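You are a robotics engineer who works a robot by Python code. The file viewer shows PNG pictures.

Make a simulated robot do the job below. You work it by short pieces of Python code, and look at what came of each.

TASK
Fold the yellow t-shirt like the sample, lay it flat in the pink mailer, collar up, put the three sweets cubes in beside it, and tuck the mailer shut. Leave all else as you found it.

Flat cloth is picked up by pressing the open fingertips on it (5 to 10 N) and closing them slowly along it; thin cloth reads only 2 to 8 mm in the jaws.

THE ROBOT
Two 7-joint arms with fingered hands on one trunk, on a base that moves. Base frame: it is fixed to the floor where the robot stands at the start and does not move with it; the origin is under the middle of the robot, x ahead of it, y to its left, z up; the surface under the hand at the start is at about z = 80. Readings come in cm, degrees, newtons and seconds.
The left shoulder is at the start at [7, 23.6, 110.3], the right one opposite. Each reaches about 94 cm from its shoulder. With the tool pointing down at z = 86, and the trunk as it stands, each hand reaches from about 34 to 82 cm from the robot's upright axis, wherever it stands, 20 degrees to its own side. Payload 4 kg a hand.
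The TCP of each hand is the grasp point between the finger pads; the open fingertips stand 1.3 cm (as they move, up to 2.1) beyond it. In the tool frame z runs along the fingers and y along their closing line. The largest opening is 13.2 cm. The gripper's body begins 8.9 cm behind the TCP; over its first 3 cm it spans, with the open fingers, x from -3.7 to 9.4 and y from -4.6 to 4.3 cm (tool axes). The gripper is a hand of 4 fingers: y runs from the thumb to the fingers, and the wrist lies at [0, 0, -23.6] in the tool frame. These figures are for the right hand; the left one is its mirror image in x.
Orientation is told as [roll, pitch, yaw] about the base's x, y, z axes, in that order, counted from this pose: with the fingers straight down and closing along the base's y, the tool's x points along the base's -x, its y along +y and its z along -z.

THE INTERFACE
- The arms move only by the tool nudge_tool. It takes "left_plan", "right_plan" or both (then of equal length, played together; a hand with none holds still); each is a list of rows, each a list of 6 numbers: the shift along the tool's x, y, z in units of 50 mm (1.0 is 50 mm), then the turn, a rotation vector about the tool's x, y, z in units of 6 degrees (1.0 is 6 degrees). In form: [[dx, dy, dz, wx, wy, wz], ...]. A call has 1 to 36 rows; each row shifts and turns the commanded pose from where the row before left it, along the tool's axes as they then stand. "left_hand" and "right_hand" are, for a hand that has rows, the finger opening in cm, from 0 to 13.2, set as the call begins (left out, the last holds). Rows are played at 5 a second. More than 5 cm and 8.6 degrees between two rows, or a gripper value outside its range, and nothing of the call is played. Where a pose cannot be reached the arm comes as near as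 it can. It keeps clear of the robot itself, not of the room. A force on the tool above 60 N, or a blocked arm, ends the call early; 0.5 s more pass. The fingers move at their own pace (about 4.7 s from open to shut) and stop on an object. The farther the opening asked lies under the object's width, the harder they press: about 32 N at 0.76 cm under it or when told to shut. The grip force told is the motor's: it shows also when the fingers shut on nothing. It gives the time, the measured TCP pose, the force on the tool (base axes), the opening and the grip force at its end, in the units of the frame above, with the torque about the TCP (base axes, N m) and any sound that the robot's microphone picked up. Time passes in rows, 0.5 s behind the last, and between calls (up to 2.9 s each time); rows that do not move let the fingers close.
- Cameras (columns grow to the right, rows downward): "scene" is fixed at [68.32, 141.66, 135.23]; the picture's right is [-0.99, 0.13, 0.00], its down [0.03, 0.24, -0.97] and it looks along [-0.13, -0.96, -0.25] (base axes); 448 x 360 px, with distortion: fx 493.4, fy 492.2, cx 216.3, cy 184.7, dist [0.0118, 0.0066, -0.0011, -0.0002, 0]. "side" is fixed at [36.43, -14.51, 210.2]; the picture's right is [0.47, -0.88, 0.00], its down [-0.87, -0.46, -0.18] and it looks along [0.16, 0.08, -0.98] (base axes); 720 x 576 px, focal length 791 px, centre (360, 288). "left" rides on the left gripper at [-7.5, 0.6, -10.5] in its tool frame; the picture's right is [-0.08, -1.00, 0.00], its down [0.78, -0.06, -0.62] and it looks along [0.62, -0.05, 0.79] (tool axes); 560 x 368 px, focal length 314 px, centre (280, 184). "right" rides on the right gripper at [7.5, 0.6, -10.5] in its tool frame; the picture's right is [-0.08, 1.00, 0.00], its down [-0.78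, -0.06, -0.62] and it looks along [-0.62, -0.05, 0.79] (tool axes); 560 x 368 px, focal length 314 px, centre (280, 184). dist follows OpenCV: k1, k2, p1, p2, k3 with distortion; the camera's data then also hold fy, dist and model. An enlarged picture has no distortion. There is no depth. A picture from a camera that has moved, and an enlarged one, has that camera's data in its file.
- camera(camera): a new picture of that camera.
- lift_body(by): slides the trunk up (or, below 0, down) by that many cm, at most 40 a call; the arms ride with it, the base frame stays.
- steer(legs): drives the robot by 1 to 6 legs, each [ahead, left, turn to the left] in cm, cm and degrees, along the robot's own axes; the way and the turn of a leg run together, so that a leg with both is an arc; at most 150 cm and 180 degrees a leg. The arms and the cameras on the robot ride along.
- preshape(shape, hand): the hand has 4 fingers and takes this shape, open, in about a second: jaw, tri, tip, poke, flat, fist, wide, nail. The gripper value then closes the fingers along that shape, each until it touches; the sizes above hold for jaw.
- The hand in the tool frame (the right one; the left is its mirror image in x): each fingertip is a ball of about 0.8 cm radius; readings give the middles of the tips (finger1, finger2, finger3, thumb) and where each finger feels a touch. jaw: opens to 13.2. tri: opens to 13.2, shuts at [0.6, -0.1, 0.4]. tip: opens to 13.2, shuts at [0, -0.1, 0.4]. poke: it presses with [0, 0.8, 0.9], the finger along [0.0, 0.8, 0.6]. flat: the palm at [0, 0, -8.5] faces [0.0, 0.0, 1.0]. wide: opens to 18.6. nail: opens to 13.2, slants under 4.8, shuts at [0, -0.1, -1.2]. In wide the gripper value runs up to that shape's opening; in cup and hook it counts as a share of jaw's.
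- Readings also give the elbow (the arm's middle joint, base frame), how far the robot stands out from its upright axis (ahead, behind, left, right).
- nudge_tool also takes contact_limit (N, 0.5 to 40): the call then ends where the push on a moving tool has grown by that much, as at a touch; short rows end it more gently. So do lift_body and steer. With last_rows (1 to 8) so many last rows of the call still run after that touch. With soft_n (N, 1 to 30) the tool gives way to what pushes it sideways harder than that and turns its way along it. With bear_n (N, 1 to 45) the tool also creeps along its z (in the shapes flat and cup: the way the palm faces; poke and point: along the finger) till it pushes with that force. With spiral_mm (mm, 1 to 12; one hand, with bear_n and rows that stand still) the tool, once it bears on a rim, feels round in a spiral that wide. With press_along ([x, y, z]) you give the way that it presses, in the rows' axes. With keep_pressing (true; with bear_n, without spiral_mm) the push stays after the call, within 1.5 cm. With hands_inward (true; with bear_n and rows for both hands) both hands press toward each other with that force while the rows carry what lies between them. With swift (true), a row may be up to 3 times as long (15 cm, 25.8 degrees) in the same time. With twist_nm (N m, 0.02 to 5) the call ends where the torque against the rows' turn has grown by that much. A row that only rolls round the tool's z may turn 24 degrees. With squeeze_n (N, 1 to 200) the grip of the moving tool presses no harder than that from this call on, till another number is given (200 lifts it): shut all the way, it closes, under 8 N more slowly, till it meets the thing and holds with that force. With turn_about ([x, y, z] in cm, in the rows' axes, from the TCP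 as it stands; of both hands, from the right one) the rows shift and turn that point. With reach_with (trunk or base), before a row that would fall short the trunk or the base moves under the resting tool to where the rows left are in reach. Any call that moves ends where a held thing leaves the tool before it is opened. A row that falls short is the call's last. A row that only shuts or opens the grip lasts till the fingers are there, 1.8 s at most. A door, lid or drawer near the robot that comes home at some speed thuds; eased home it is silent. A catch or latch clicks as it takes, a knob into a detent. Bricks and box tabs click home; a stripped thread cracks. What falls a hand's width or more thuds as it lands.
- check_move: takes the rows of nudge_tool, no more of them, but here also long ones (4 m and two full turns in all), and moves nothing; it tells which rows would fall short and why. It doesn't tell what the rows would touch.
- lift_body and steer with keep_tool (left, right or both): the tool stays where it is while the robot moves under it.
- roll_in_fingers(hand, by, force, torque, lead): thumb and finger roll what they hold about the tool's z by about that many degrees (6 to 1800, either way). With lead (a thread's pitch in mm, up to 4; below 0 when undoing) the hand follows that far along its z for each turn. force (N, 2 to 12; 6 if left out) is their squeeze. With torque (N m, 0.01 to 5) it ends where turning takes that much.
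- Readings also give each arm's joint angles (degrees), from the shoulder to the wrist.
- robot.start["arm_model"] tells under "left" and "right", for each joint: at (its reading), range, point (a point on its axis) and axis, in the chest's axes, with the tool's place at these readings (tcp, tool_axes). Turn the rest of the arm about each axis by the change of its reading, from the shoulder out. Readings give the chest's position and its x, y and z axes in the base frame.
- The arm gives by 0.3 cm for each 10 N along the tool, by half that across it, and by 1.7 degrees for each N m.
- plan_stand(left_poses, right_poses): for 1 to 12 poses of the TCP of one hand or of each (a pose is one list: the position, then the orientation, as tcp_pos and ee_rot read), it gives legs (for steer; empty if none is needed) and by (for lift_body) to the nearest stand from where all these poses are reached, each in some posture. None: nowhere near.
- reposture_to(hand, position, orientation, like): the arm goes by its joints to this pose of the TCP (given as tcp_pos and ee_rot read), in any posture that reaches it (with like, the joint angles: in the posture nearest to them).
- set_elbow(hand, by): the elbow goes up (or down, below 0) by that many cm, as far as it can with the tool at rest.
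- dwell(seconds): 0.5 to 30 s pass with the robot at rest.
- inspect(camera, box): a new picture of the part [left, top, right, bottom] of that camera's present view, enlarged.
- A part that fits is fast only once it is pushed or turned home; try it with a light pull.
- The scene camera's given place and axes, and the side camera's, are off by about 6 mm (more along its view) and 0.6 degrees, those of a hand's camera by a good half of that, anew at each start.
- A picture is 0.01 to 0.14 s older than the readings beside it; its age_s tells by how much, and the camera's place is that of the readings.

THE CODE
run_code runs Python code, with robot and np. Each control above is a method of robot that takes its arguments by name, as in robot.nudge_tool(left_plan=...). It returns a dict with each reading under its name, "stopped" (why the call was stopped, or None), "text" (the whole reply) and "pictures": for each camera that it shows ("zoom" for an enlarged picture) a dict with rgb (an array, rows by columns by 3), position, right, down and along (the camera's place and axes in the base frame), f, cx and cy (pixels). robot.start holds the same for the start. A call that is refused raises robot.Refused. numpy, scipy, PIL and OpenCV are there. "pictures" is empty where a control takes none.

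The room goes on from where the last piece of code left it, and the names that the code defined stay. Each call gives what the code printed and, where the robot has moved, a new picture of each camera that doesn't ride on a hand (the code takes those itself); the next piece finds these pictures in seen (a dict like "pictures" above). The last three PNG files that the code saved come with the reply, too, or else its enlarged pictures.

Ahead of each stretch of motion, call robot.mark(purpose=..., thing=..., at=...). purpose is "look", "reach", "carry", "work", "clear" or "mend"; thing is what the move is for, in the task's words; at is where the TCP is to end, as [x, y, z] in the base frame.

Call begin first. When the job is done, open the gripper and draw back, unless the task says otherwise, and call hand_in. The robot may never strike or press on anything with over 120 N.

Request:
begin()

```text
The code runs in /workdir/runs/start0.
t: 0.0
left_tcp_pos: [44.29, 19.4, 96.24]
left_ee_rot: [0.1, -0.3, -0.4]
left_contact_force: [0.0, 0.0, 0.0]
left_torque: [0.0, 0.0, 0.0]
left_finger_gap: 13.18
left_finger_force: 0.0
left_shape: jaw
left_fingertips: [[-2.3, 7.45, 0.57], [0.03, 7.44, 0.49], [2.2, 7.37, 0.5], [0.0, -7.61, 0.43]]
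left_joint angles: [130.9, 41.5, -108.2, 120.2, -83.5, 30.3, -104.7]
left_elbow: [28.79, 44.3, 127.8]
right_tcp_pos: [48.83, -27.35, 95.4]
right_ee_rot: [0.1, 0.3, 0.0]
right_contact_force: [0.0, 0.0, 0.0]
right_torque: [0.0, 0.0, 0.0]
right_finger_gap: 13.18
right_finger_force: 0.1
right_shape: jaw
right_fingertips: [[2.32, 7.43, 0.54], [0.03, 7.4, 0.48], [-2.29, 7.43, 0.45], [-0.02, -7.48, 0.34]]
right_joint angles: [133.8, 45.9, -119.8, 109.8, -83.8, 28.7, 57.6]
right_elbow: [26.9, -46.61, 127.21]
trunk travel left (down, up): [-58.2, 35.8]
robot x, y, heading: [0.26, 0.38, -0.1]
stands out: [54.0, 29.0, 52.0, 55.0]
chest position: [0.36, -0.04, 110.25]
chest axes: [[1.0, 0.0, -0.0033], [0.0, 1.0, 0.0002], [0.0033, -0.0002, 1.0]]
at 0 s; pictures: scene, side
```

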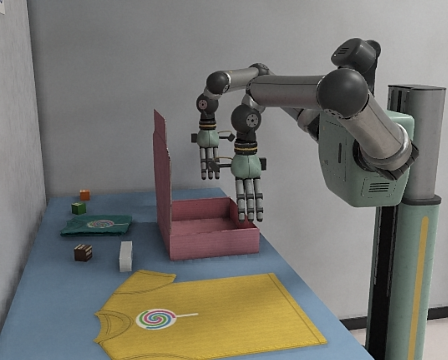

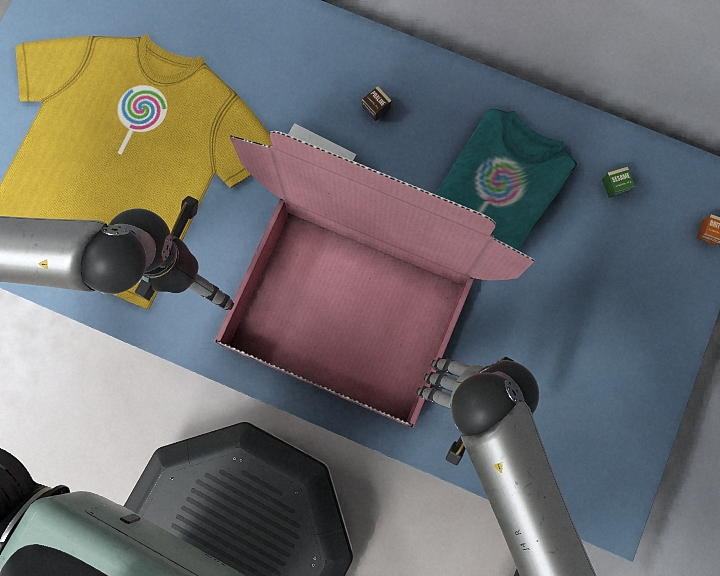

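```python
import numpy as np, json
from PIL import Image
print(robot.start.keys())
for k,v in robot.start.items():
    if k not in('pictures',): print(k, v if k!='text' else '')
P={}
for c in ['scene','side','left','right']:
    r=robot.camera(camera=c)
    P[c]=r['pictures'][c]
    print(c,{k:v for k,v in P[c].items() if k!='rgb'})
Image.fromarray(P['left']['rgb']).resize((1120,736),Image.LANCZOS).save('l.png')
Image.fromarray(P['right']['rgb']).resize((1120,736),Image.LANCZOS).save('r.png')
```

```text
dict_keys(['stopped', 'text', 't', 'left_tcp_pos', 'left_ee_rot', 'left_contact_force', 'left_torque', 'left_finger_gap', 'left_finger_force', 'left_shape', 'left_fingertips', 'left_joint angles', 'left_elbow', 'right_tcp_pos', 'right_ee_rot', 'right_contact_force', 'right_torque', 'right_finger_gap', 'right_finger_force', 'right_shape', 'right_fingertips', 'right_joint angles', 'right_elbow', 'trunk travel left (down, up)', 'robot x, y, heading', 'stands out', 'chest position', 'chest axes', 'pictures', 'arm_model'])
stopped None
text 
t 0.0
left_tcp_pos [44.29, 19.4, 96.24]
left_ee_rot [0.1, -0.3, -0.4]
left_contact_force [0.0, 0.0, 0.0]
left_torque [0.0, 0.0, 0.0]
left_finger_gap 13.18
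left_finger_force 0.0
left_shape jaw
left_fingertips [[-2.3, 7.45, 0.57], [0.03, 7.44, 0.49], [2.2, 7.37, 0.5], [0.0, -7.61, 0.43]]
left_joint angles [130.9, 41.5, -108.2, 120.2, -83.5, 30.3, -104.7]
left_elbow [28.79, 44.3, 127.8]
right_tcp_pos [48.83, -27.35, 95.4]
right_ee_rot [0.1, 0.3, 0.0]
right_contact_force [0.0, 0.0, 0.0]
right_torque [0.0, 0.0, 0.0]
right_finger_gap 13.18
right_finger_force 0.1
right_shape jaw
right_fingertips [[2.32, 7.43, 0.54], [0.03, 7.4, 0.48], [-2.29, 7.43, 0.45], [-0.02, -7.48, 0.34]]
right_joint angles [133.8, 45.9, -119.8, 109.8, -83.8, 28.7, 57.6]
right_elbow [26.9, -46.61, 127.21]
trunk travel left (down, up) [-58.2, 35.8]
robot x, y, heading [0.26, 0.38, -0.1]
stands out [54.0, 29.0, 52.0, 55.0]
chest position [0.36, -0.04, 110.25]
chest axes [[1.0, 0.0, -0.0033], [0.0, 1.0, 0.0002], [0.0033, -0.0002, 1.0]]
arm_model {'left': {'at': [130.86, 41.48, -108.2, 120.24, -83.55, 30.33, -104.74], 'range': [[-66.0, 170.0], [-23.0, 147.0], [-147.0, 147.0], [2.0, 144.0], [-84.0, 84.0], [-115.0, 115.0], [-172.0, 172.0]], 'point': [[6.64, 16.25, 0.05], [6.64, 23.57, 0.04], [12.53, 30.48, 5.17], [28.4, 44.35, 17.69], [39.49, 18.45, 16.67], [43.4, 19.44, 9.94], [43.46, 19.44, 4.44]], 'axis': [[0.0, -1.0, 0.0002], [-0.6567, 0.0002, 0.7542], [-0.565, -0.6625, -0.4918], [0.4678, 0.2338, -0.8523], [-0.8304, -0.214, -0.5145], [-0.2481, 0.9687, -0.0024], [-0.0113, -0.0005, 0.9999]], 'slides': [False, False, False, False, False, False, False], 'tcp': [43.67, 19.45, -13.7], 'tool_axes': [[-0.9999, 0.0065, -0.0113], [0.0065, 1.0, 0.0005], [0.0113, 0.0005, -0.9999]]}, 'right': {'at': [133.83, 45.9, -119.76, 109.83, -83.84, 28.67, 57.63], 'range': [[-66.0, 170.0], [-23.0, 147.0], [-147.0, 147.0], [2.0, 144.0], [-84.0, 84.0], [-115.0, 115.0], [-172.0, 172.0]],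 'point': [[6.64, -16.2, 0.05], [6.64, -23.53, 0.05], [11.86, -31.01, 5.1], [26.51, -46.57, 17.1], [44.99, -25.31, 16.01], [48.18, -27.32, 9.13], [48.19, -27.31, 3.63]], 'axis': [[0.0, -1.0, 0.0002], [0.6949, -0.0001, -0.7191], [0.5004, -0.7181, 0.4837], [-0.3469, 0.3456, 0.8719], [0.7399, -0.4705, 0.4808], [0.5359, 0.8443, 0.0016], [0.0018, 0.0007, -1.0]], 'slides': [False, False, False, False, False, False, False], 'tcp': [48.22, -27.3, -14.5], 'tool_axes': [[-1.0, 0.0007, -0.0018], [0.0007, 1.0, 0.0007], [0.0018, 0.0007, -1.0]]}}
scene {'position': array([ 68.32, 141.66, 135.23]), 'right': array([-0.991 ,  0.1339,  0.    ]), 'down': array([ 0.0328,  0.243 , -0.9695]), 'along': array([-0.1298, -0.9607, -0.2452]), 'f': 493.4, 'cx': 216.3, 'cy': 184.7, 'fy': 492.2, 'dist': array([ 0.0118,  0.0066, -0.0011, -0.0002,  0.    ]), 'model': 'radial', 'age_s': 0.086}
side {'position': array([ 36.43, -14.51, 210.2 ]), 'right': array([ 0.4679, -0.8838,  0.    ]), 'down': array([-0.8695, -0.4603, -0.1792]), 'along': array([ 0.1583,  0.0838, -0.9838]), 'f': 791.3, 'cx': 360.0, 'cy': 288.0, 'age_s': 0.094}
left {'position': array([ 51.74,  19.95, 106.76]), 'right': array([ 7.210e-02, -9.974e-01,  6.000e-04]), 'down': array([-0.7889, -0.0566,  0.6119]), 'along': array([-0.6103, -0.0445, -0.7909]), 'f': 314.4, 'cx': 280.0, 'cy': 184.0, 'age_s': 0.113}
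right {'position': array([ 41.41, -26.72, 105.94]), 'right': array([ 7.70e-02,  9.97e-01, -1.00e-04]), 'down': array([ 0.7871, -0.0608,  0.6138]), 'along': array([ 0.612 , -0.0473, -0.7895]), 'f': 314.4, 'cx': 280.0, 'cy': 184.0, 'age_s': 0.09}
at 0 s; pictures: l.png, r.png
```

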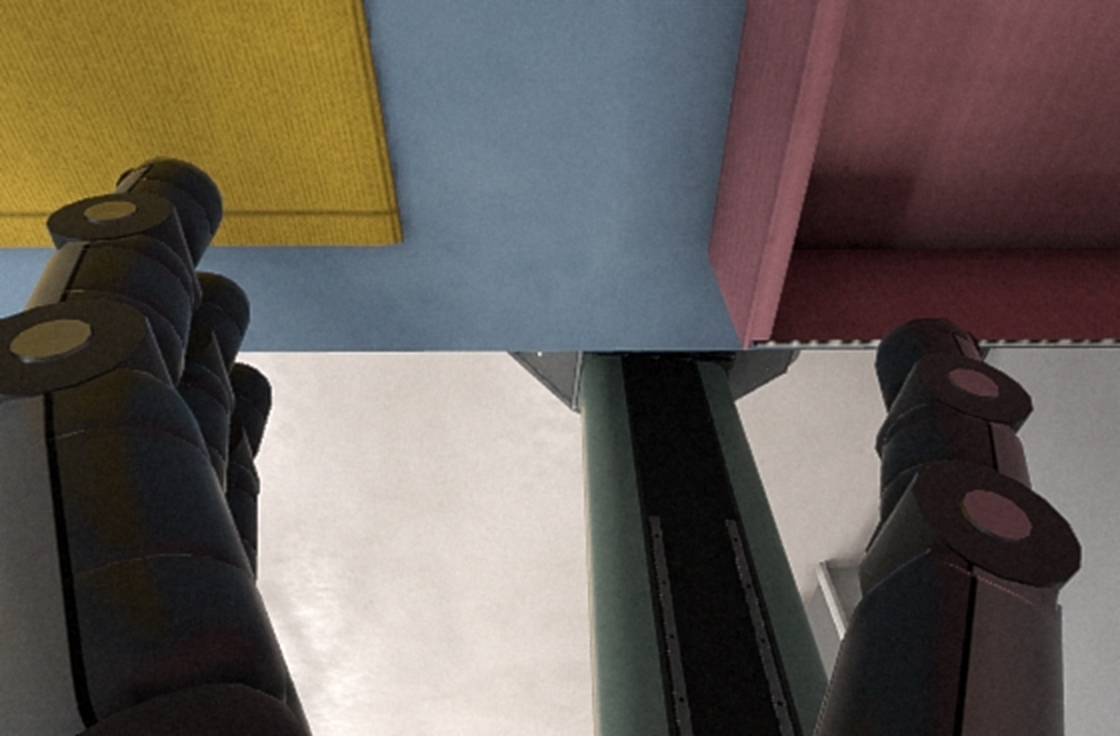

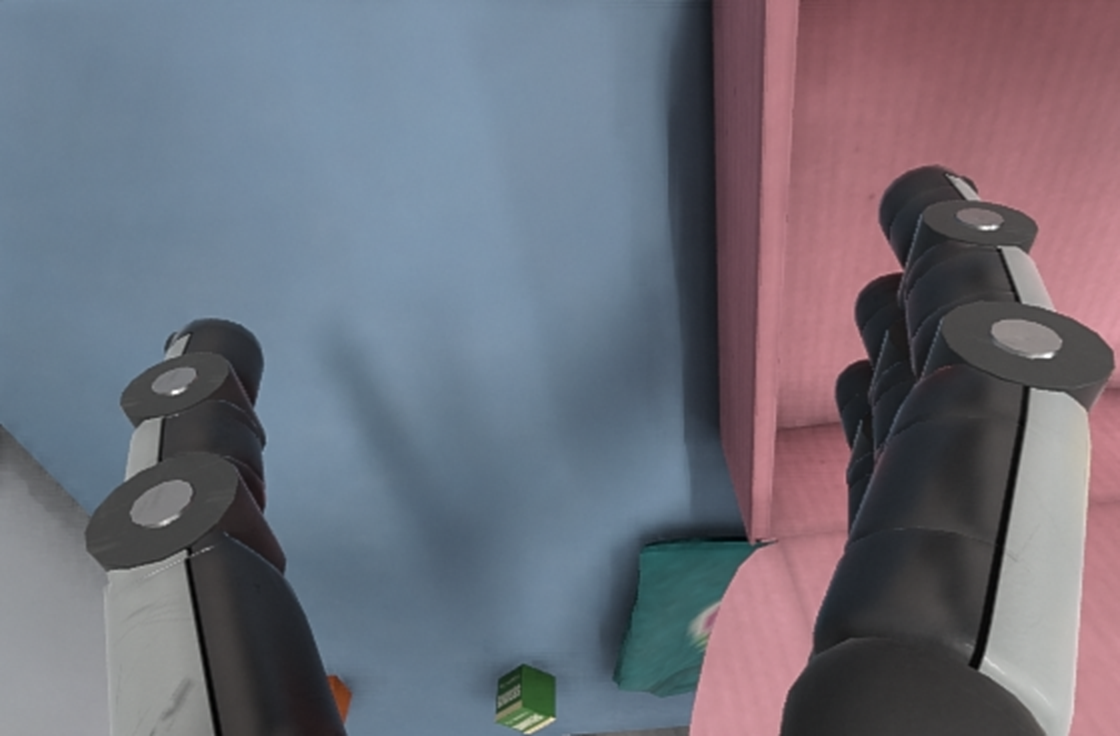

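```python
def zoom(cam,box,name=None):
    r=robot.inspect(camera=cam,box=box)
    z=r['pictures']['zoom']
    if name: Image.fromarray(z['rgb']).save(name)
    return z
Z1=zoom('side',[0,0,320,320],'z1.png')
Z2=zoom('side',[420,80,720,320],'z2.png')
Z3=zoom('side',[190,100,550,440],'z3.png')
print(Z1['rgb'].shape, {k:v for k,v in Z1.items() if k!='rgb'})
```

```text
(576, 720, 3) {'position': array([ 36.43, -14.51, 210.2 ]), 'right': array([ 0.4679, -0.8838,  0.    ]), 'down': array([-0.8695, -0.4603, -0.1792]), 'along': array([ 0.1583,  0.0838, -0.9838]), 'f': 1424.3, 'cx': 648.0, 'cy': 518.4, 'age_s': 0.094}
at 0 s; pictures: z1.png, z2.png, z3.png
```

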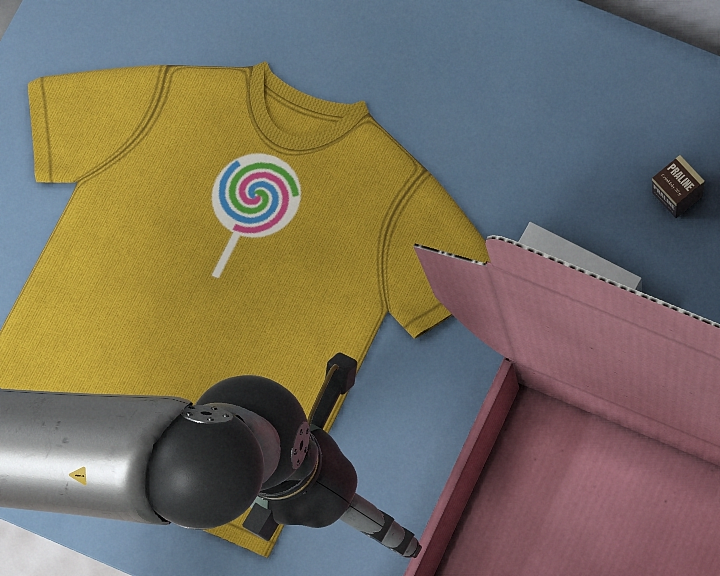

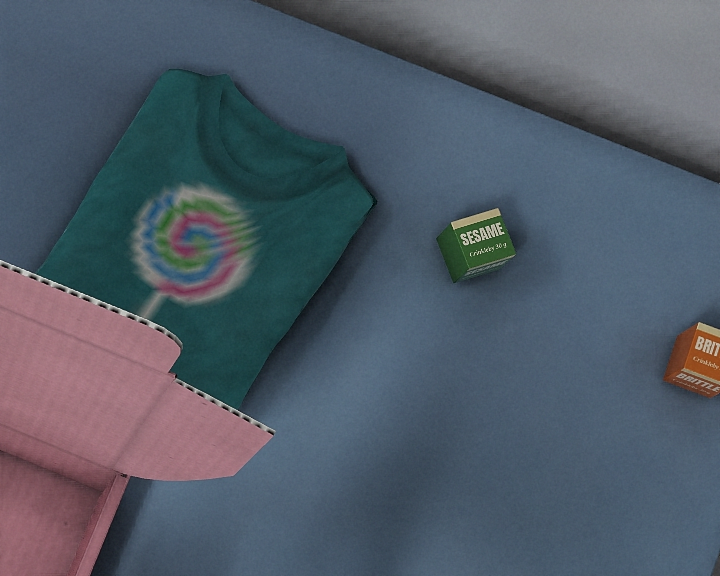

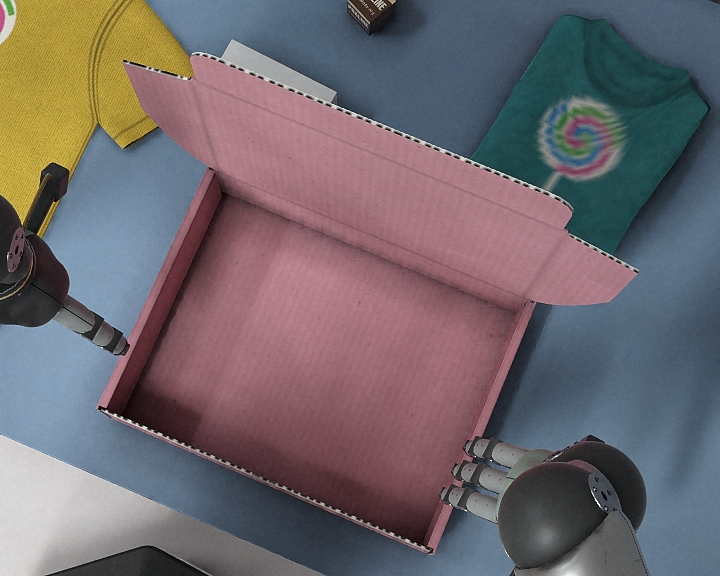

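```python
Z4=zoom('scene',[130,95,290,275],'z4.png')
Z5=zoom('scene',[45,175,165,285],'z5.png')
Z6=zoom('scene',[80,240,340,360],'z6.png')
```

```text
at 0 s; pictures: z4.png, z5.png, z6.png
```

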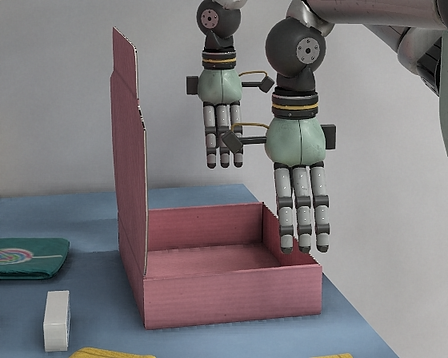

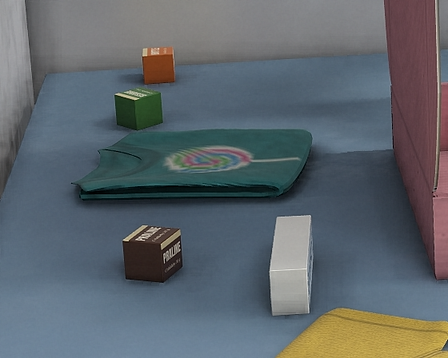

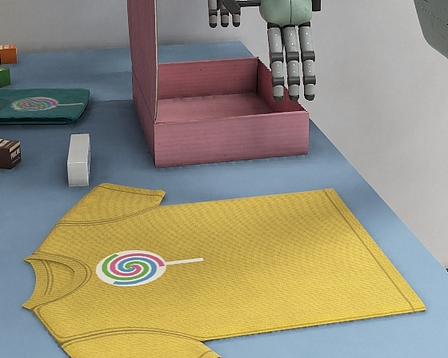

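```python
import cv2
def ray(p,u,v):
    if 'dist' in p and p.get('dist') is not None:
        K=np.array([[p['f'],0,p['cx']],[0,p.get('fy',p['f']),p['cy']],[0,0,1.]])
        xy=cv2.undistortPoints(np.array([[[u,v]]],float),K,np.array(p['dist'],float))[0,0]
    else:
        xy=[(u-p['cx'])/p['f'],(v-p['cy'])/p.get('fy',p['f'])]
    d=np.array(p['along'])+xy[0]*np.array(p['right'])+xy[1]*np.array(p['down'])
    return np.array(p['position'],float),d/np.linalg.norm(d)
def hit(p,u,v,z=80.):
    o,d=ray(p,u,v); return o+d*(z-o[2])/d[2]
def proj(p,X):
    X=np.asarray(X,float); d=X-np.array(p['position'])
    x=d@np.array(p['right']);y=d@np.array(p['down']);z=d@np.array(p['along'])
    x=x/z;y=y/z
    if 'dist' in p and p.get('dist') is not None:
        k1,k2,p1,p2,k3=p['dist']; r2=x*x+y*y; f=1+k1*r2+k2*r2**2+k3*r2**3
        x,y=x*f+2*p1*x*y+p2*(r2+2*x*x), y*f+p1*(r2+2*y*y)+2*p2*x*y
    return np.stack([p['cx']+p['f']*x,p['cy']+p.get('fy',p['f'])*y],-1)
def tri(*obs):
    A=np.zeros((3,3));b=np.zeros(3);R=[]
    for p,u,v in obs:
        o,d=ray(p,u,v);M=np.eye(3)-np.outer(d,d);A+=M;b+=M@o;R.append((o,M))
    X=np.linalg.solve(A,b)
    return X.round(2),[round(float(np.linalg.norm(M@(X-o))),2) for o,M in R]
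def top(p,xr,yr,z=80.,s=8,name='top.png',grid=5):
    xs=np.arange(xr[1],xr[0],-1/s);ys=np.arange(yr[1],yr[0],-1/s)
    Y,X=np.meshgrid(ys,xs)
    uv=proj(p,np.stack([X,Y,np.full_like(X,z)],-1)).astype(np.float32)
    im=cv2.remap(np.ascontiguousarray(p['rgb']),uv[...,0],uv[...,1],cv2.INTER_CUBIC)
    if grid:
        ov=im.copy()
        for x in range(int(np.ceil(xr[0]/grid))*grid,int(xr[1])+1,grid):
            r=int(round((xr[1]-x)*s)); cv2.line(ov,(0,r),(im.shape[1],r),(255,255,255),1)
        for y in range(int(np.ceil(yr[0]/grid))*grid,int(yr[1])+1,grid):
            c=int(round((yr[1]-y)*s)); cv2.line(ov,(c,0),(c,im.shape[0]),(255,255,255),1)
        im=cv2.addWeighted(im,0.8,ov,0.2,0)
        for x in range(int(np.ceil(xr[0]/grid))*grid,int(xr[1])+1,grid):
            r=int(round((xr[1]-x)*s)); cv2.putText(im,str(x),(2,r+4),0,0.38,(255,255,255),1)
        for y in range(int(np.ceil(yr[0]/grid))*grid,int(yr[1])+1,grid):
            c=int(round((yr[1]-y)*s)); cv2.putText(im,str(y),(c-8,10),0,0.38,(255,255,255),1)
    if name: Image.fromarray(im).save(name)
    return im
top(P['side'],(25,115),(-65,85),s=8)
Z7=zoom('scene',[56,200,136,250],'z7.png')
Image.fromarray(Z7['rgb']).resize((1120,900),Image.LANCZOS).save('z7.png')
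Z8=zoom('side',[440,100,590,240],'z8.png')
```

```text
at 0 s; pictures: top.png, z7.png, z8.png
```

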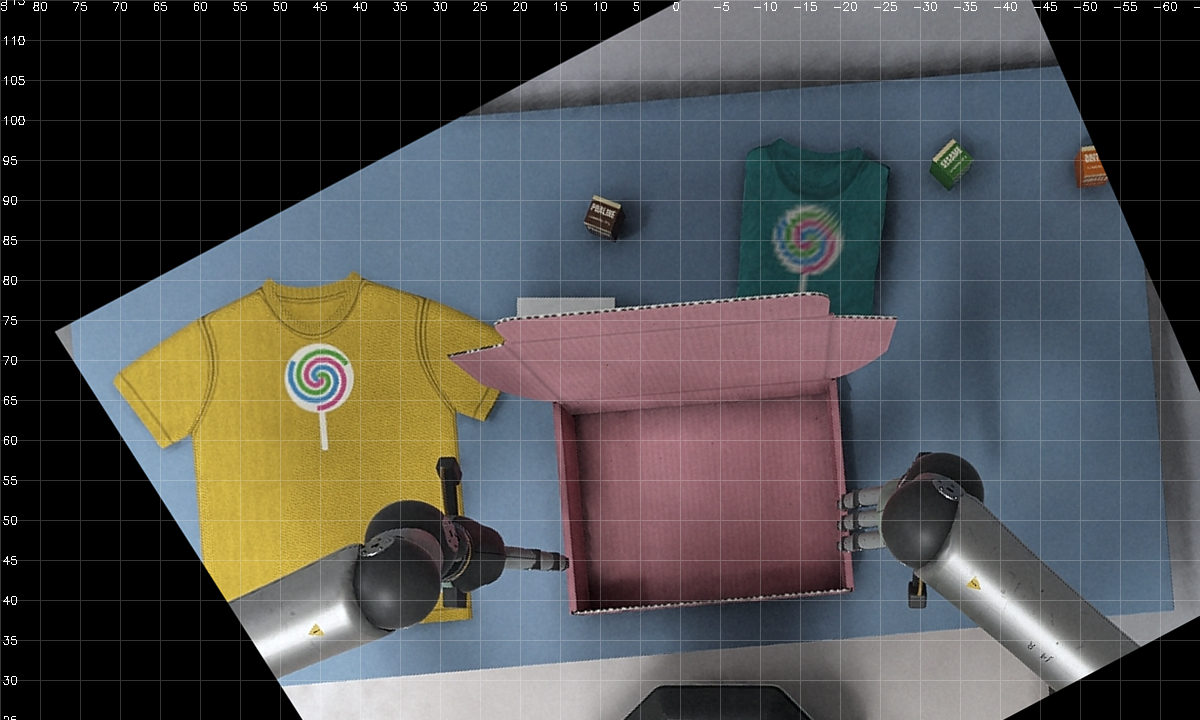

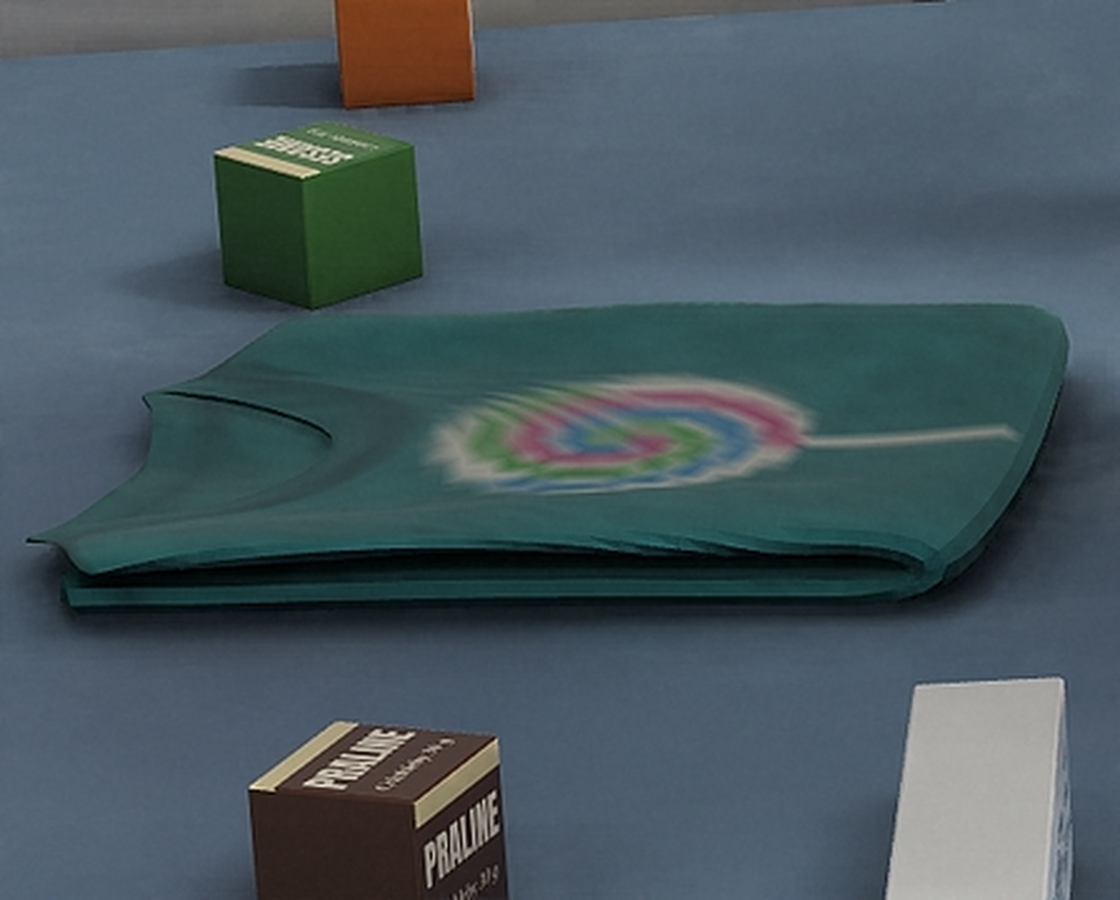

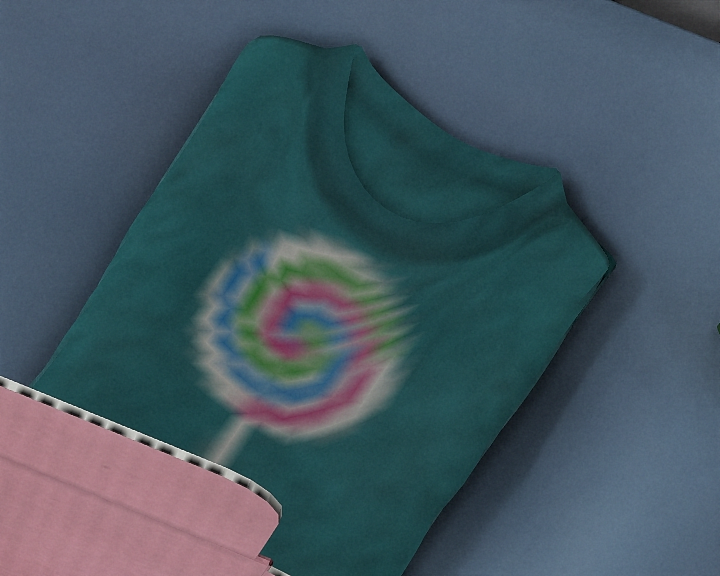

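```python
Za=zoom('side',[110,10,230,106],'za.png')
Zb=zoom('left',[120,60,230,140],'zb.png')
Zc=zoom('scene',[88,290,168,354],'zc.png')
Image.fromarray(Zc['rgb']).resize((896,720),Image.LANCZOS).save('zc.png')
```

```text
at 0 s; pictures: za.png, zb.png, zc.png
```

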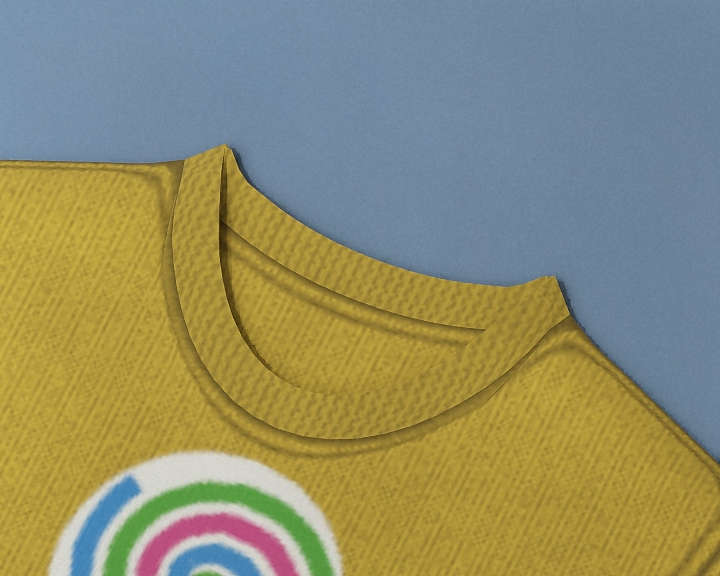

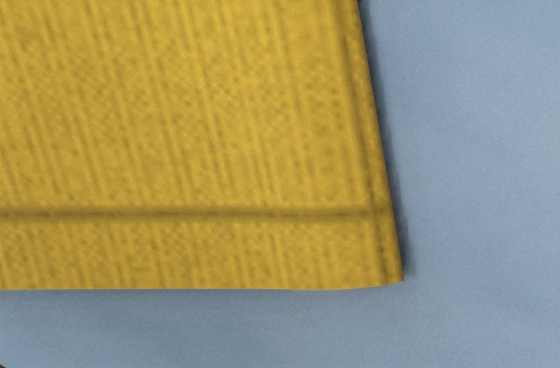

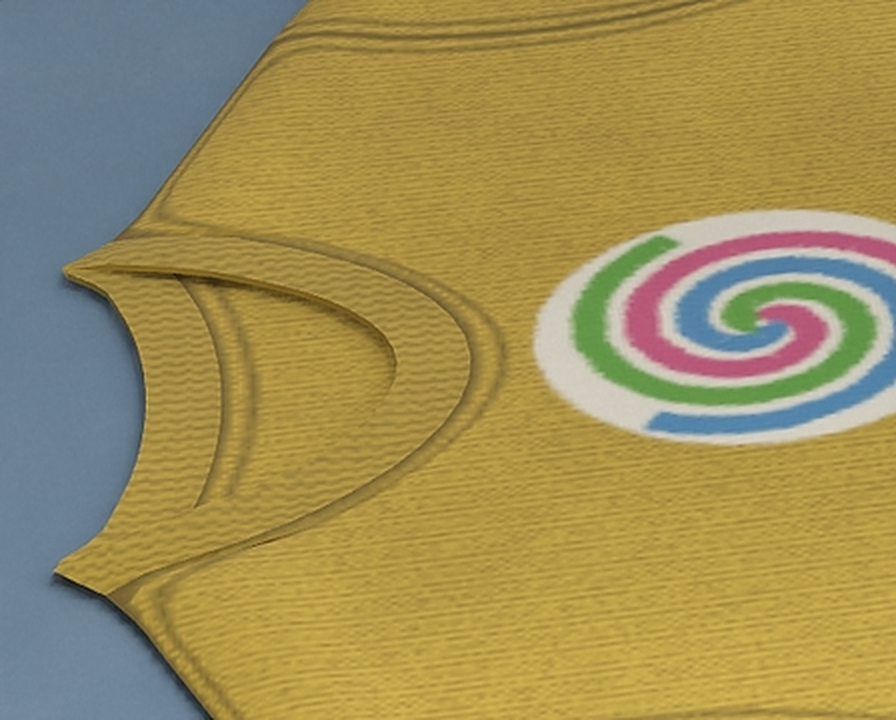

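```python
print('collarR',tri((Za,555,276),(Zc,64*0.5,270*0.5)))
print('collarL',tri((Za,228,144),(Zc,55*0.5,571*0.5)))
print('hemR',tri((Z1,267,556),(Z6,333,189)), hit(Zb,403,281,80.3), tri((Z1,267,556),(Zb,403,281)))
print('armpitR',tri((Z1,386,313),(Z6,161,205)))
print('slvR',tri((Z1,413,337),(Z6,165,191)))
print('armpitL',tri((Z1,76,183),(Z6,200,341)))
for n,uv in dict(slvLtop=(29,82),slvLbot=(36,181),pitL=(76,183),shL=(168,66),colL=(266,62),colR=(364,101),shR=(428,170),pitR=(386,313),slvRbot=(413,337),hemR=(267,556),stick=(216,276),lolly=(256,195)).items():
    print(n,hit(Z1,*uv,80.3).round(1))
for n,uv in dict(hemR=(333,189),hemL=(426,310),pitR=(161,205),slvRbot=(165,191),slvRtop=(102,183),colR=(21,260),colL=(21,303),pitL=(200,341),stick=(203,260)).items():
    print('scene',n,hit(Z6,*uv,80.3).round(1))
Zd=zoom('side',[200,290,300,370],'zd.png')
Ze=zoom('side',[220,110,340,230],'ze.png')
Zf=zoom('side',[430,210,550,306],'zf.png')
```

```text
collarR (array([81.47, 40.44, 80.65]), [0.49, 0.49])
collarL (array([80.59, 51.12, 80.49]), [0.44, 0.44])
hemR (array([37.71, 25.68, 81.29]), [0.05, 0.05]) [38.11514317 26.18071355 80.3       ] (array([37.77, 26.27, 79.58]), [0.07, 0.07])
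armpitR (array([63.38, 27.6 , 81.15]), [0.32, 0.32])
slvR (array([62.51, 24.02, 81.66]), [0.41, 0.41])
armpitL (array([60.85, 60.75, 80.63]), [0.32, 0.32])
slvLtop [67.4 70.6 80.3]
slvLbot [59.  64.5 80.3]
pitL [60.6 61.  80.3]
shL [75.2 59.5 80.3]
colL [80.1 51.2 80.3]
colR [81.  40.6 80.3]
shR [77.7 31.5 80.3]
pitR [63.2 27.9 80.3]
slvRbot [62.4 24.5 80.3]
hemR [37.8 26.  80.3]
stick [58.8 44.1 80.3]
lolly [67.7 44.9 80.3]
scene hemR [37.1 23.6 80.3]
scene hemL [34.6 57.6 80.3]
scene pitR [63.6 25.7 80.3]
scene slvRbot [62.8 20.8 80.3]
scene slvRtop [72.4 16.5 80.3]
scene colR [82.3 39.5 80.3]
scene colL [81.3 49.8 80.3]
scene pitL [61.1 60.2 80.3]
scene stick [59.1 42.6 80.3]
at 0 s; pictures: zd.png, ze.png, zf.png
```

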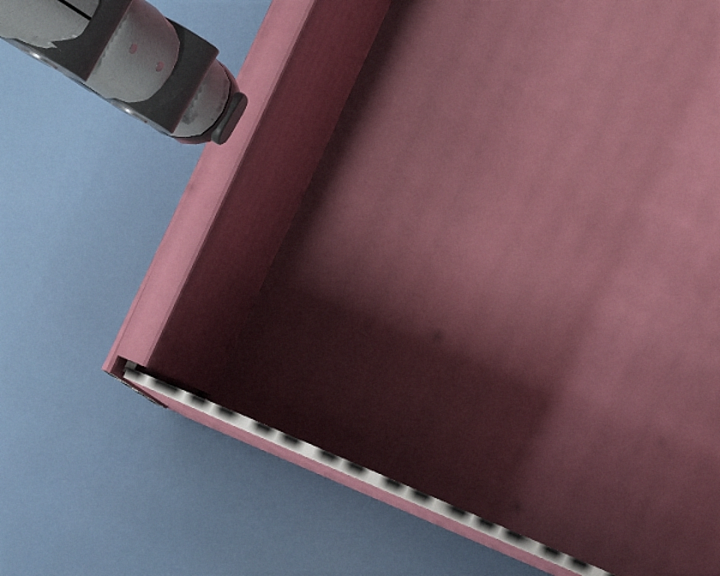

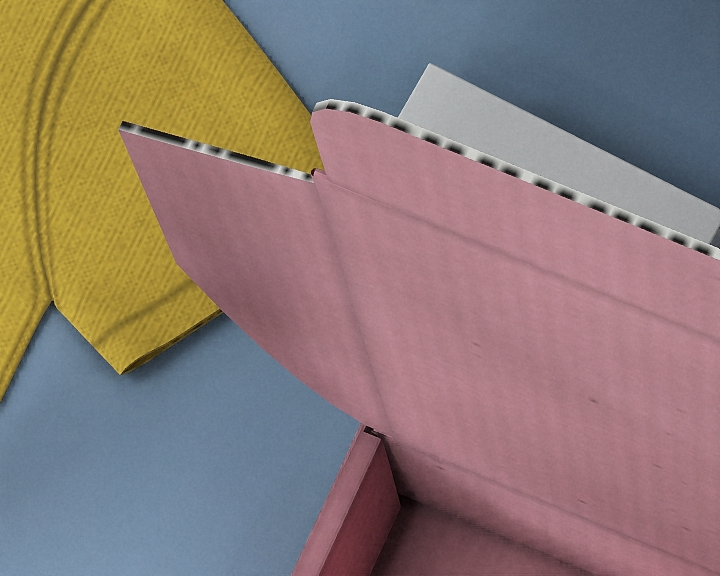

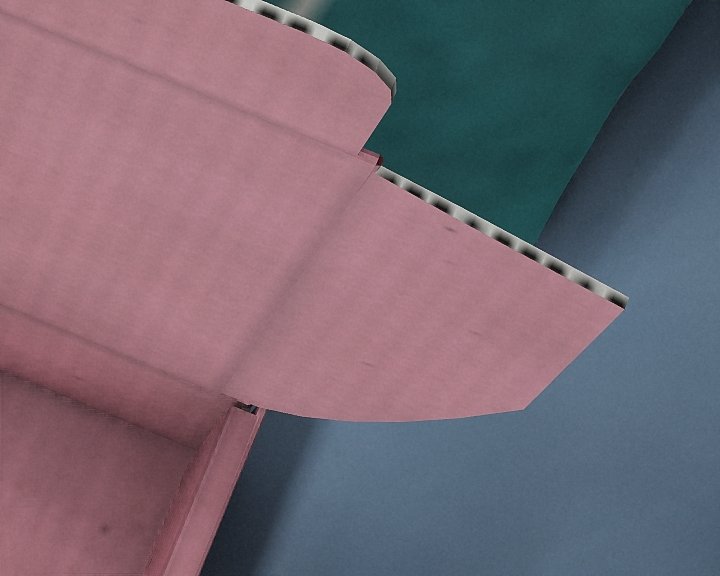

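```python
Zg=zoom('scene',[125,100,215,172],'zg.png')
Zh=zoom('scene',[150,180,270,276],'zh.png')
Zi=zoom('side',[370,370,450,434],'zi.png')
for n in ['zg','zh']:
    im=Image.open(n+'.png'); im.resize((im.width*2,im.height*2),Image.LANCZOS).save(n+'.png')
Image.fromarray(Zi['rgb']).save('zi.png')
```

```text
at 0 s; pictures: zg.png, zh.png, zi.png
```

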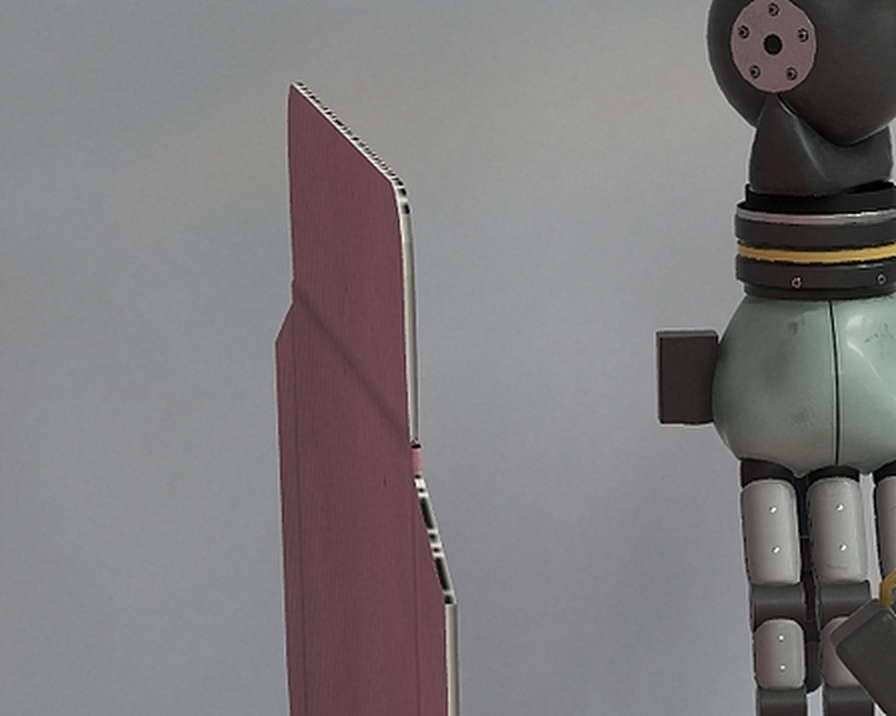

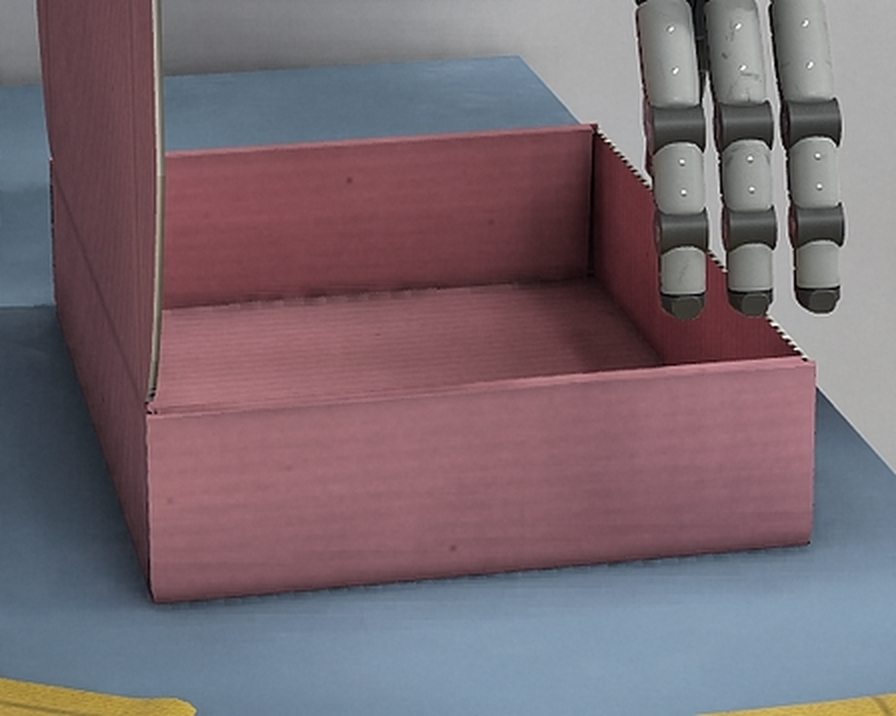

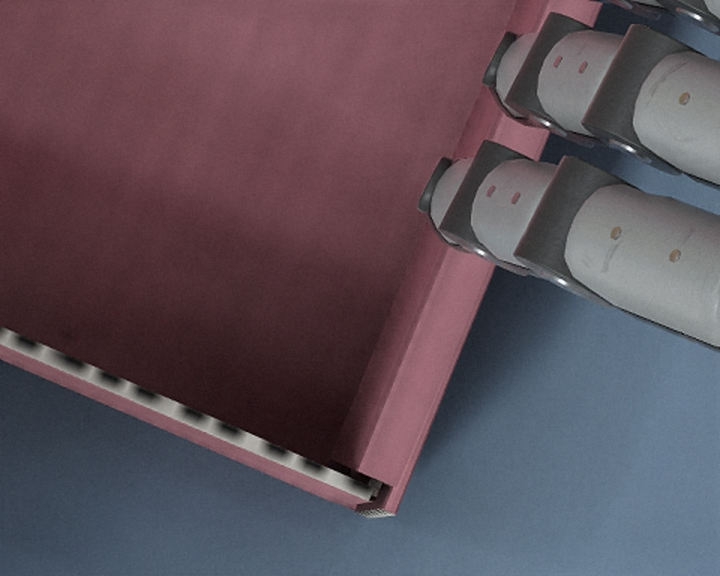

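```python
from scipy.spatial.transform import Rotation as Rot
R0=np.array([[-1,0,0],[0,1,0],[0,0,-1.]])  # columns: tool axes in base
def Rm(rpy): return Rot.from_euler('xyz',rpy,degrees=True).as_matrix()@R0
def rpy(R): return Rot.from_matrix(R@R0.T).as_euler('xyz',degrees=True)
S=robot.start
def tips(S,h):
    return np.array(S[h+'_tcp_pos'])+np.array(S[h+'_fingertips'])@Rm(S[h+'_ee_rot']).T
def overlay(p,pts,name,sc=1,r=0.8,lines=None):
    im=np.ascontiguousarray(p['rgb']).copy()
    if sc!=1: im=cv2.resize(im,None,fx=sc,fy=sc,interpolation=cv2.INTER_CUBIC)
    for X in pts:
        uv=proj(p,X)*sc; d=(np.array(X)-p['position'])@p['along']
        cv2.circle(im,(int(uv[0]),int(uv[1])),max(1,int(r*p['f']/d*sc)),(255,0,0),1)
    for L in (lines or []):
        uv=(proj(p,np.array(L))*sc).astype(np.int32); cv2.polylines(im,[uv],False,(0,255,255),1)
    Image.fromarray(im).save(name)
T=np.vstack([tips(S,'left'),tips(S,'right')]);print(T.round(2))
overlay(Zi,T,'o1.png');overlay(Zd,T,'o2.png');overlay(Z4,T,'o3.png',sc=2.5)
```

```text
[[ 46.64  26.83  95.7 ]
 [ 44.31  26.84  95.76]
 [ 42.14  26.79  95.74]
 [ 44.24  11.79  95.8 ]
 [ 46.51 -19.92  94.89]
 [ 48.8  -19.95  94.93]
 [ 51.12 -19.92  94.95]
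 [ 48.85 -34.83  95.05]]
at 0 s; pictures: o1.png, o2.png, o3.png
```

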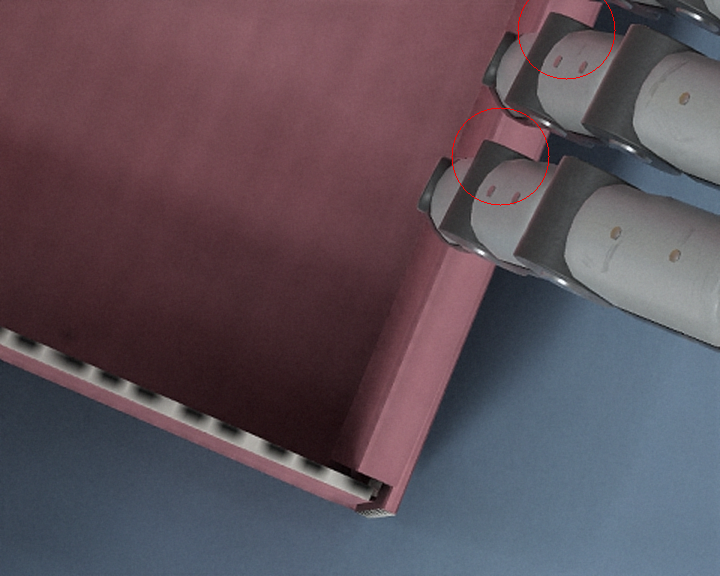

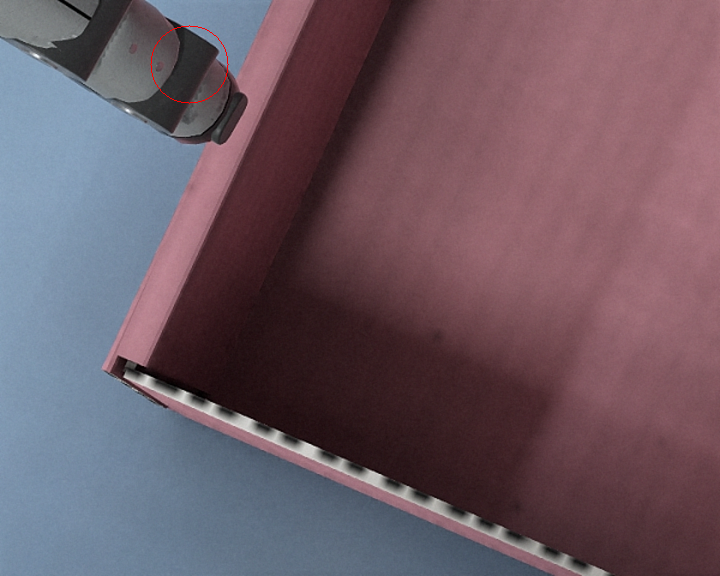

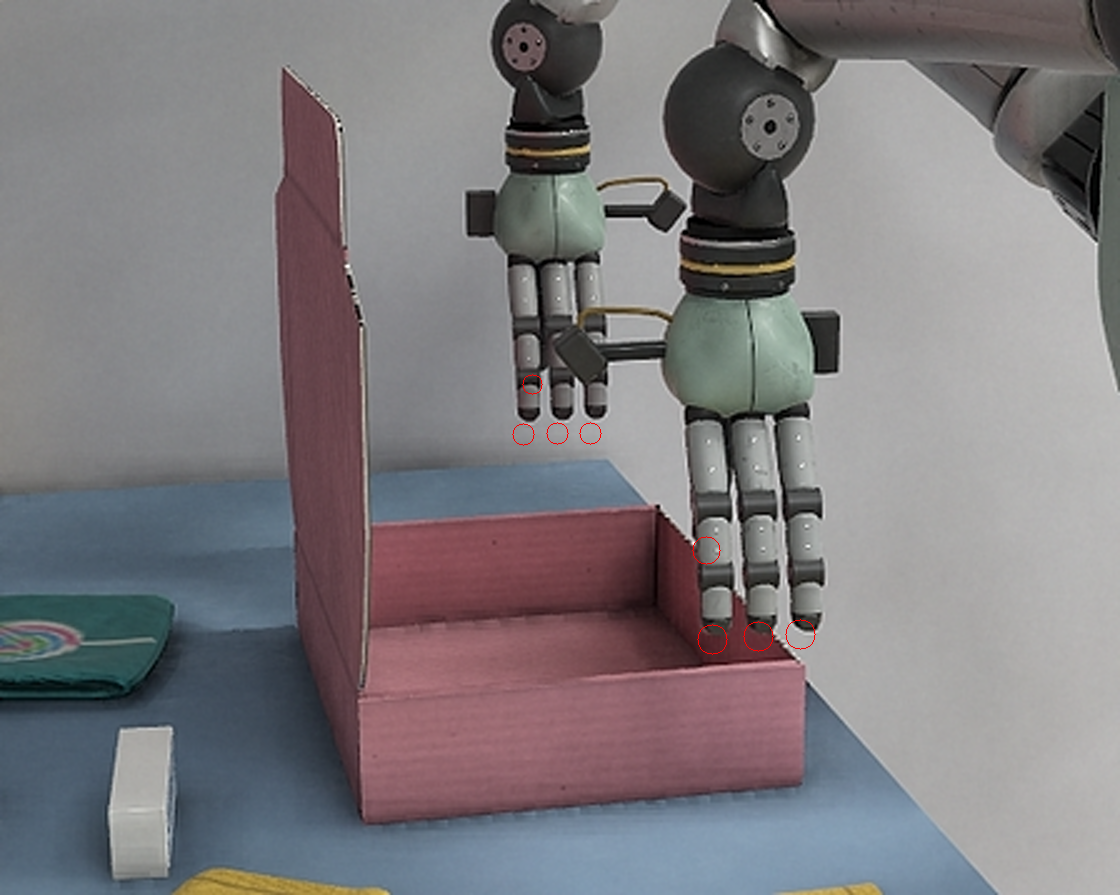

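```python
Zj=zoom('left',[330,100,450,190],'zj.png')
Zk=zoom('right',[230,250,410,368],'zk.png')
Zl=zoom('scene',[190,150,280,225],'zl.png')
for n in ['zj','zk','zl']:
    im=Image.open(n+'.png'); im.resize((im.width*2,im.height*2),Image.LANCZOS).save(n+'.png')
```

```text
at 0 s; pictures: zj.png, zk.png, zl.png
```

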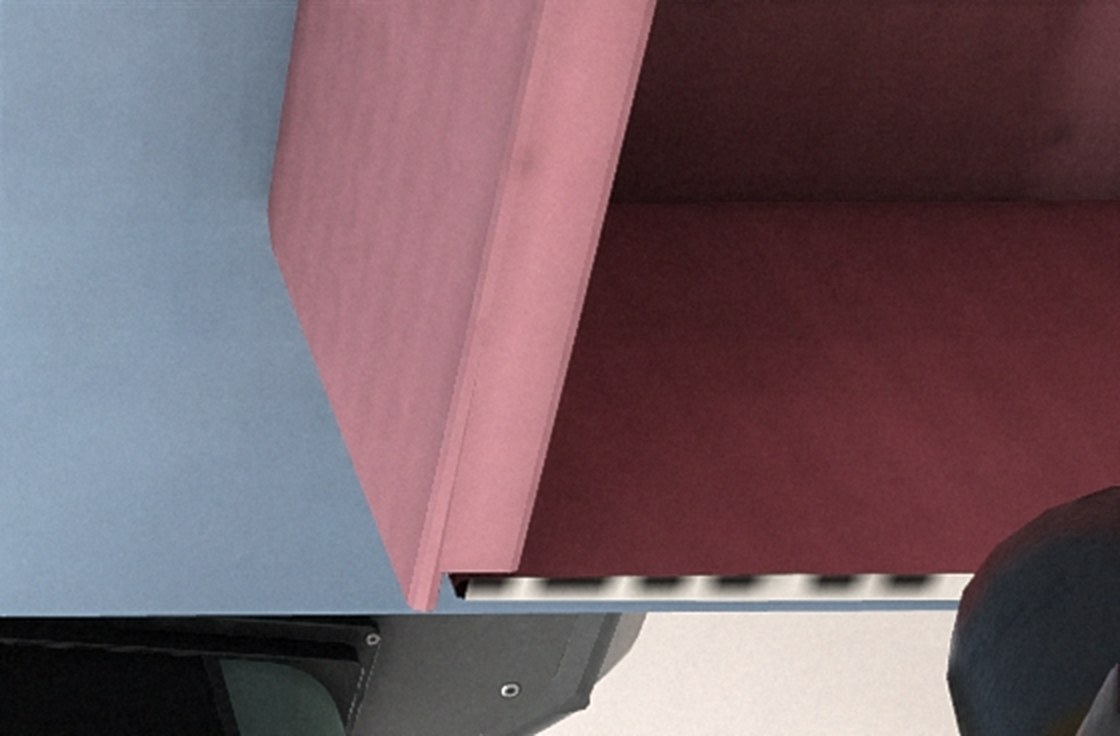

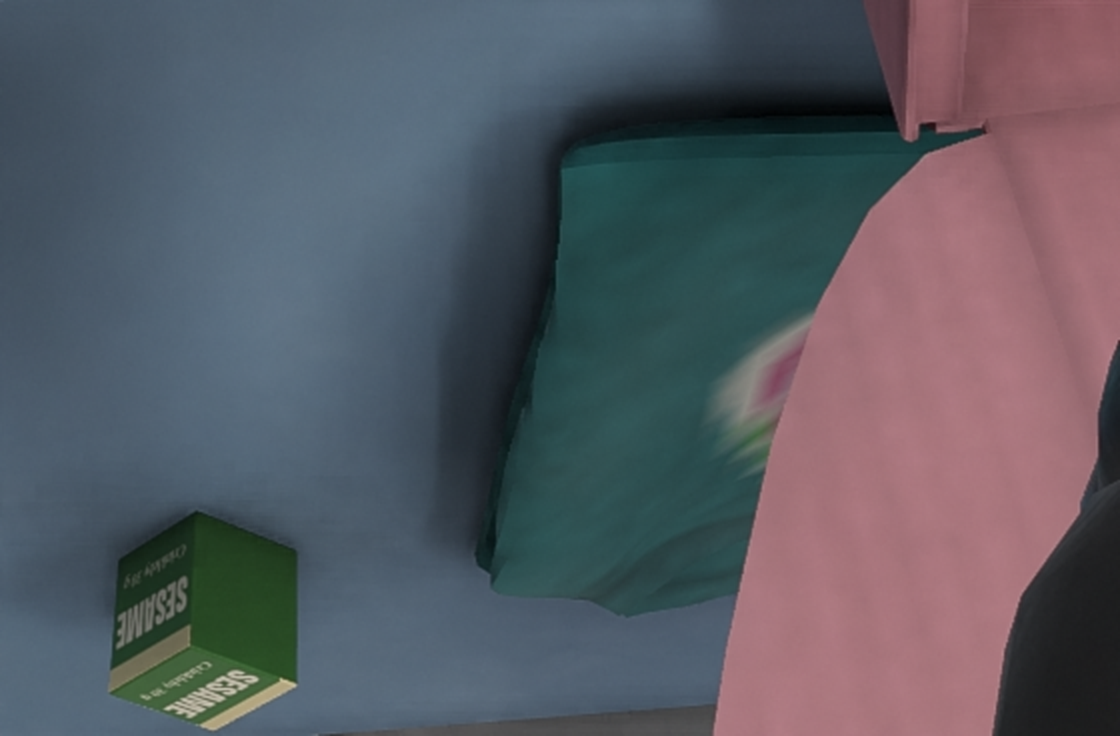

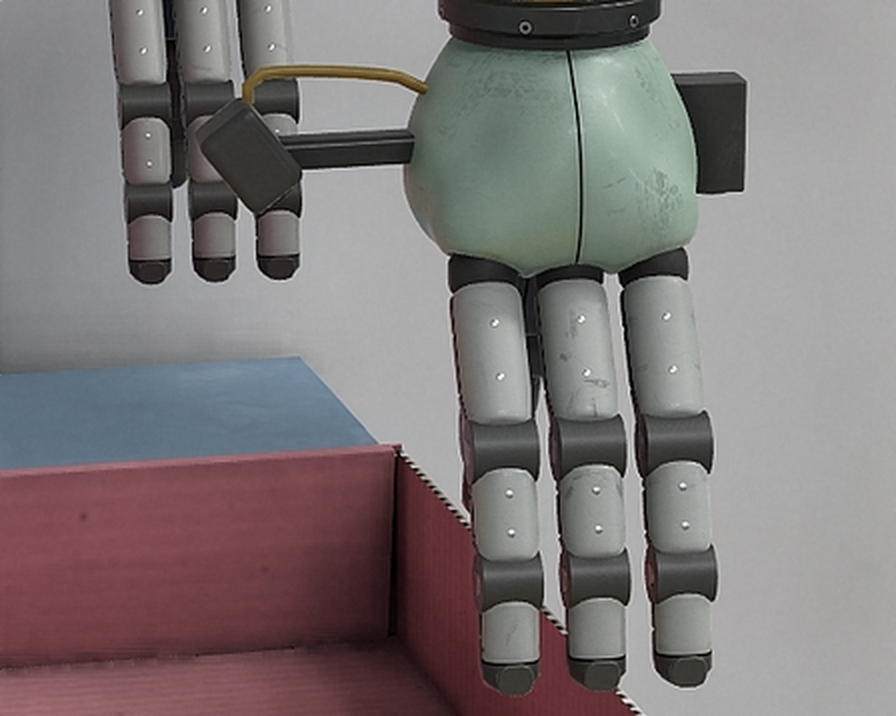

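```python
Zm=zoom('side',[330,65,430,145],'zm.png')
Zn=zoom('side',[570,140,670,220],'zn.png')
Zo=zoom('side',[620,190,720,270],'zo.png')
```

```text
at 0 s; pictures: zm.png, zn.png, zo.png
```

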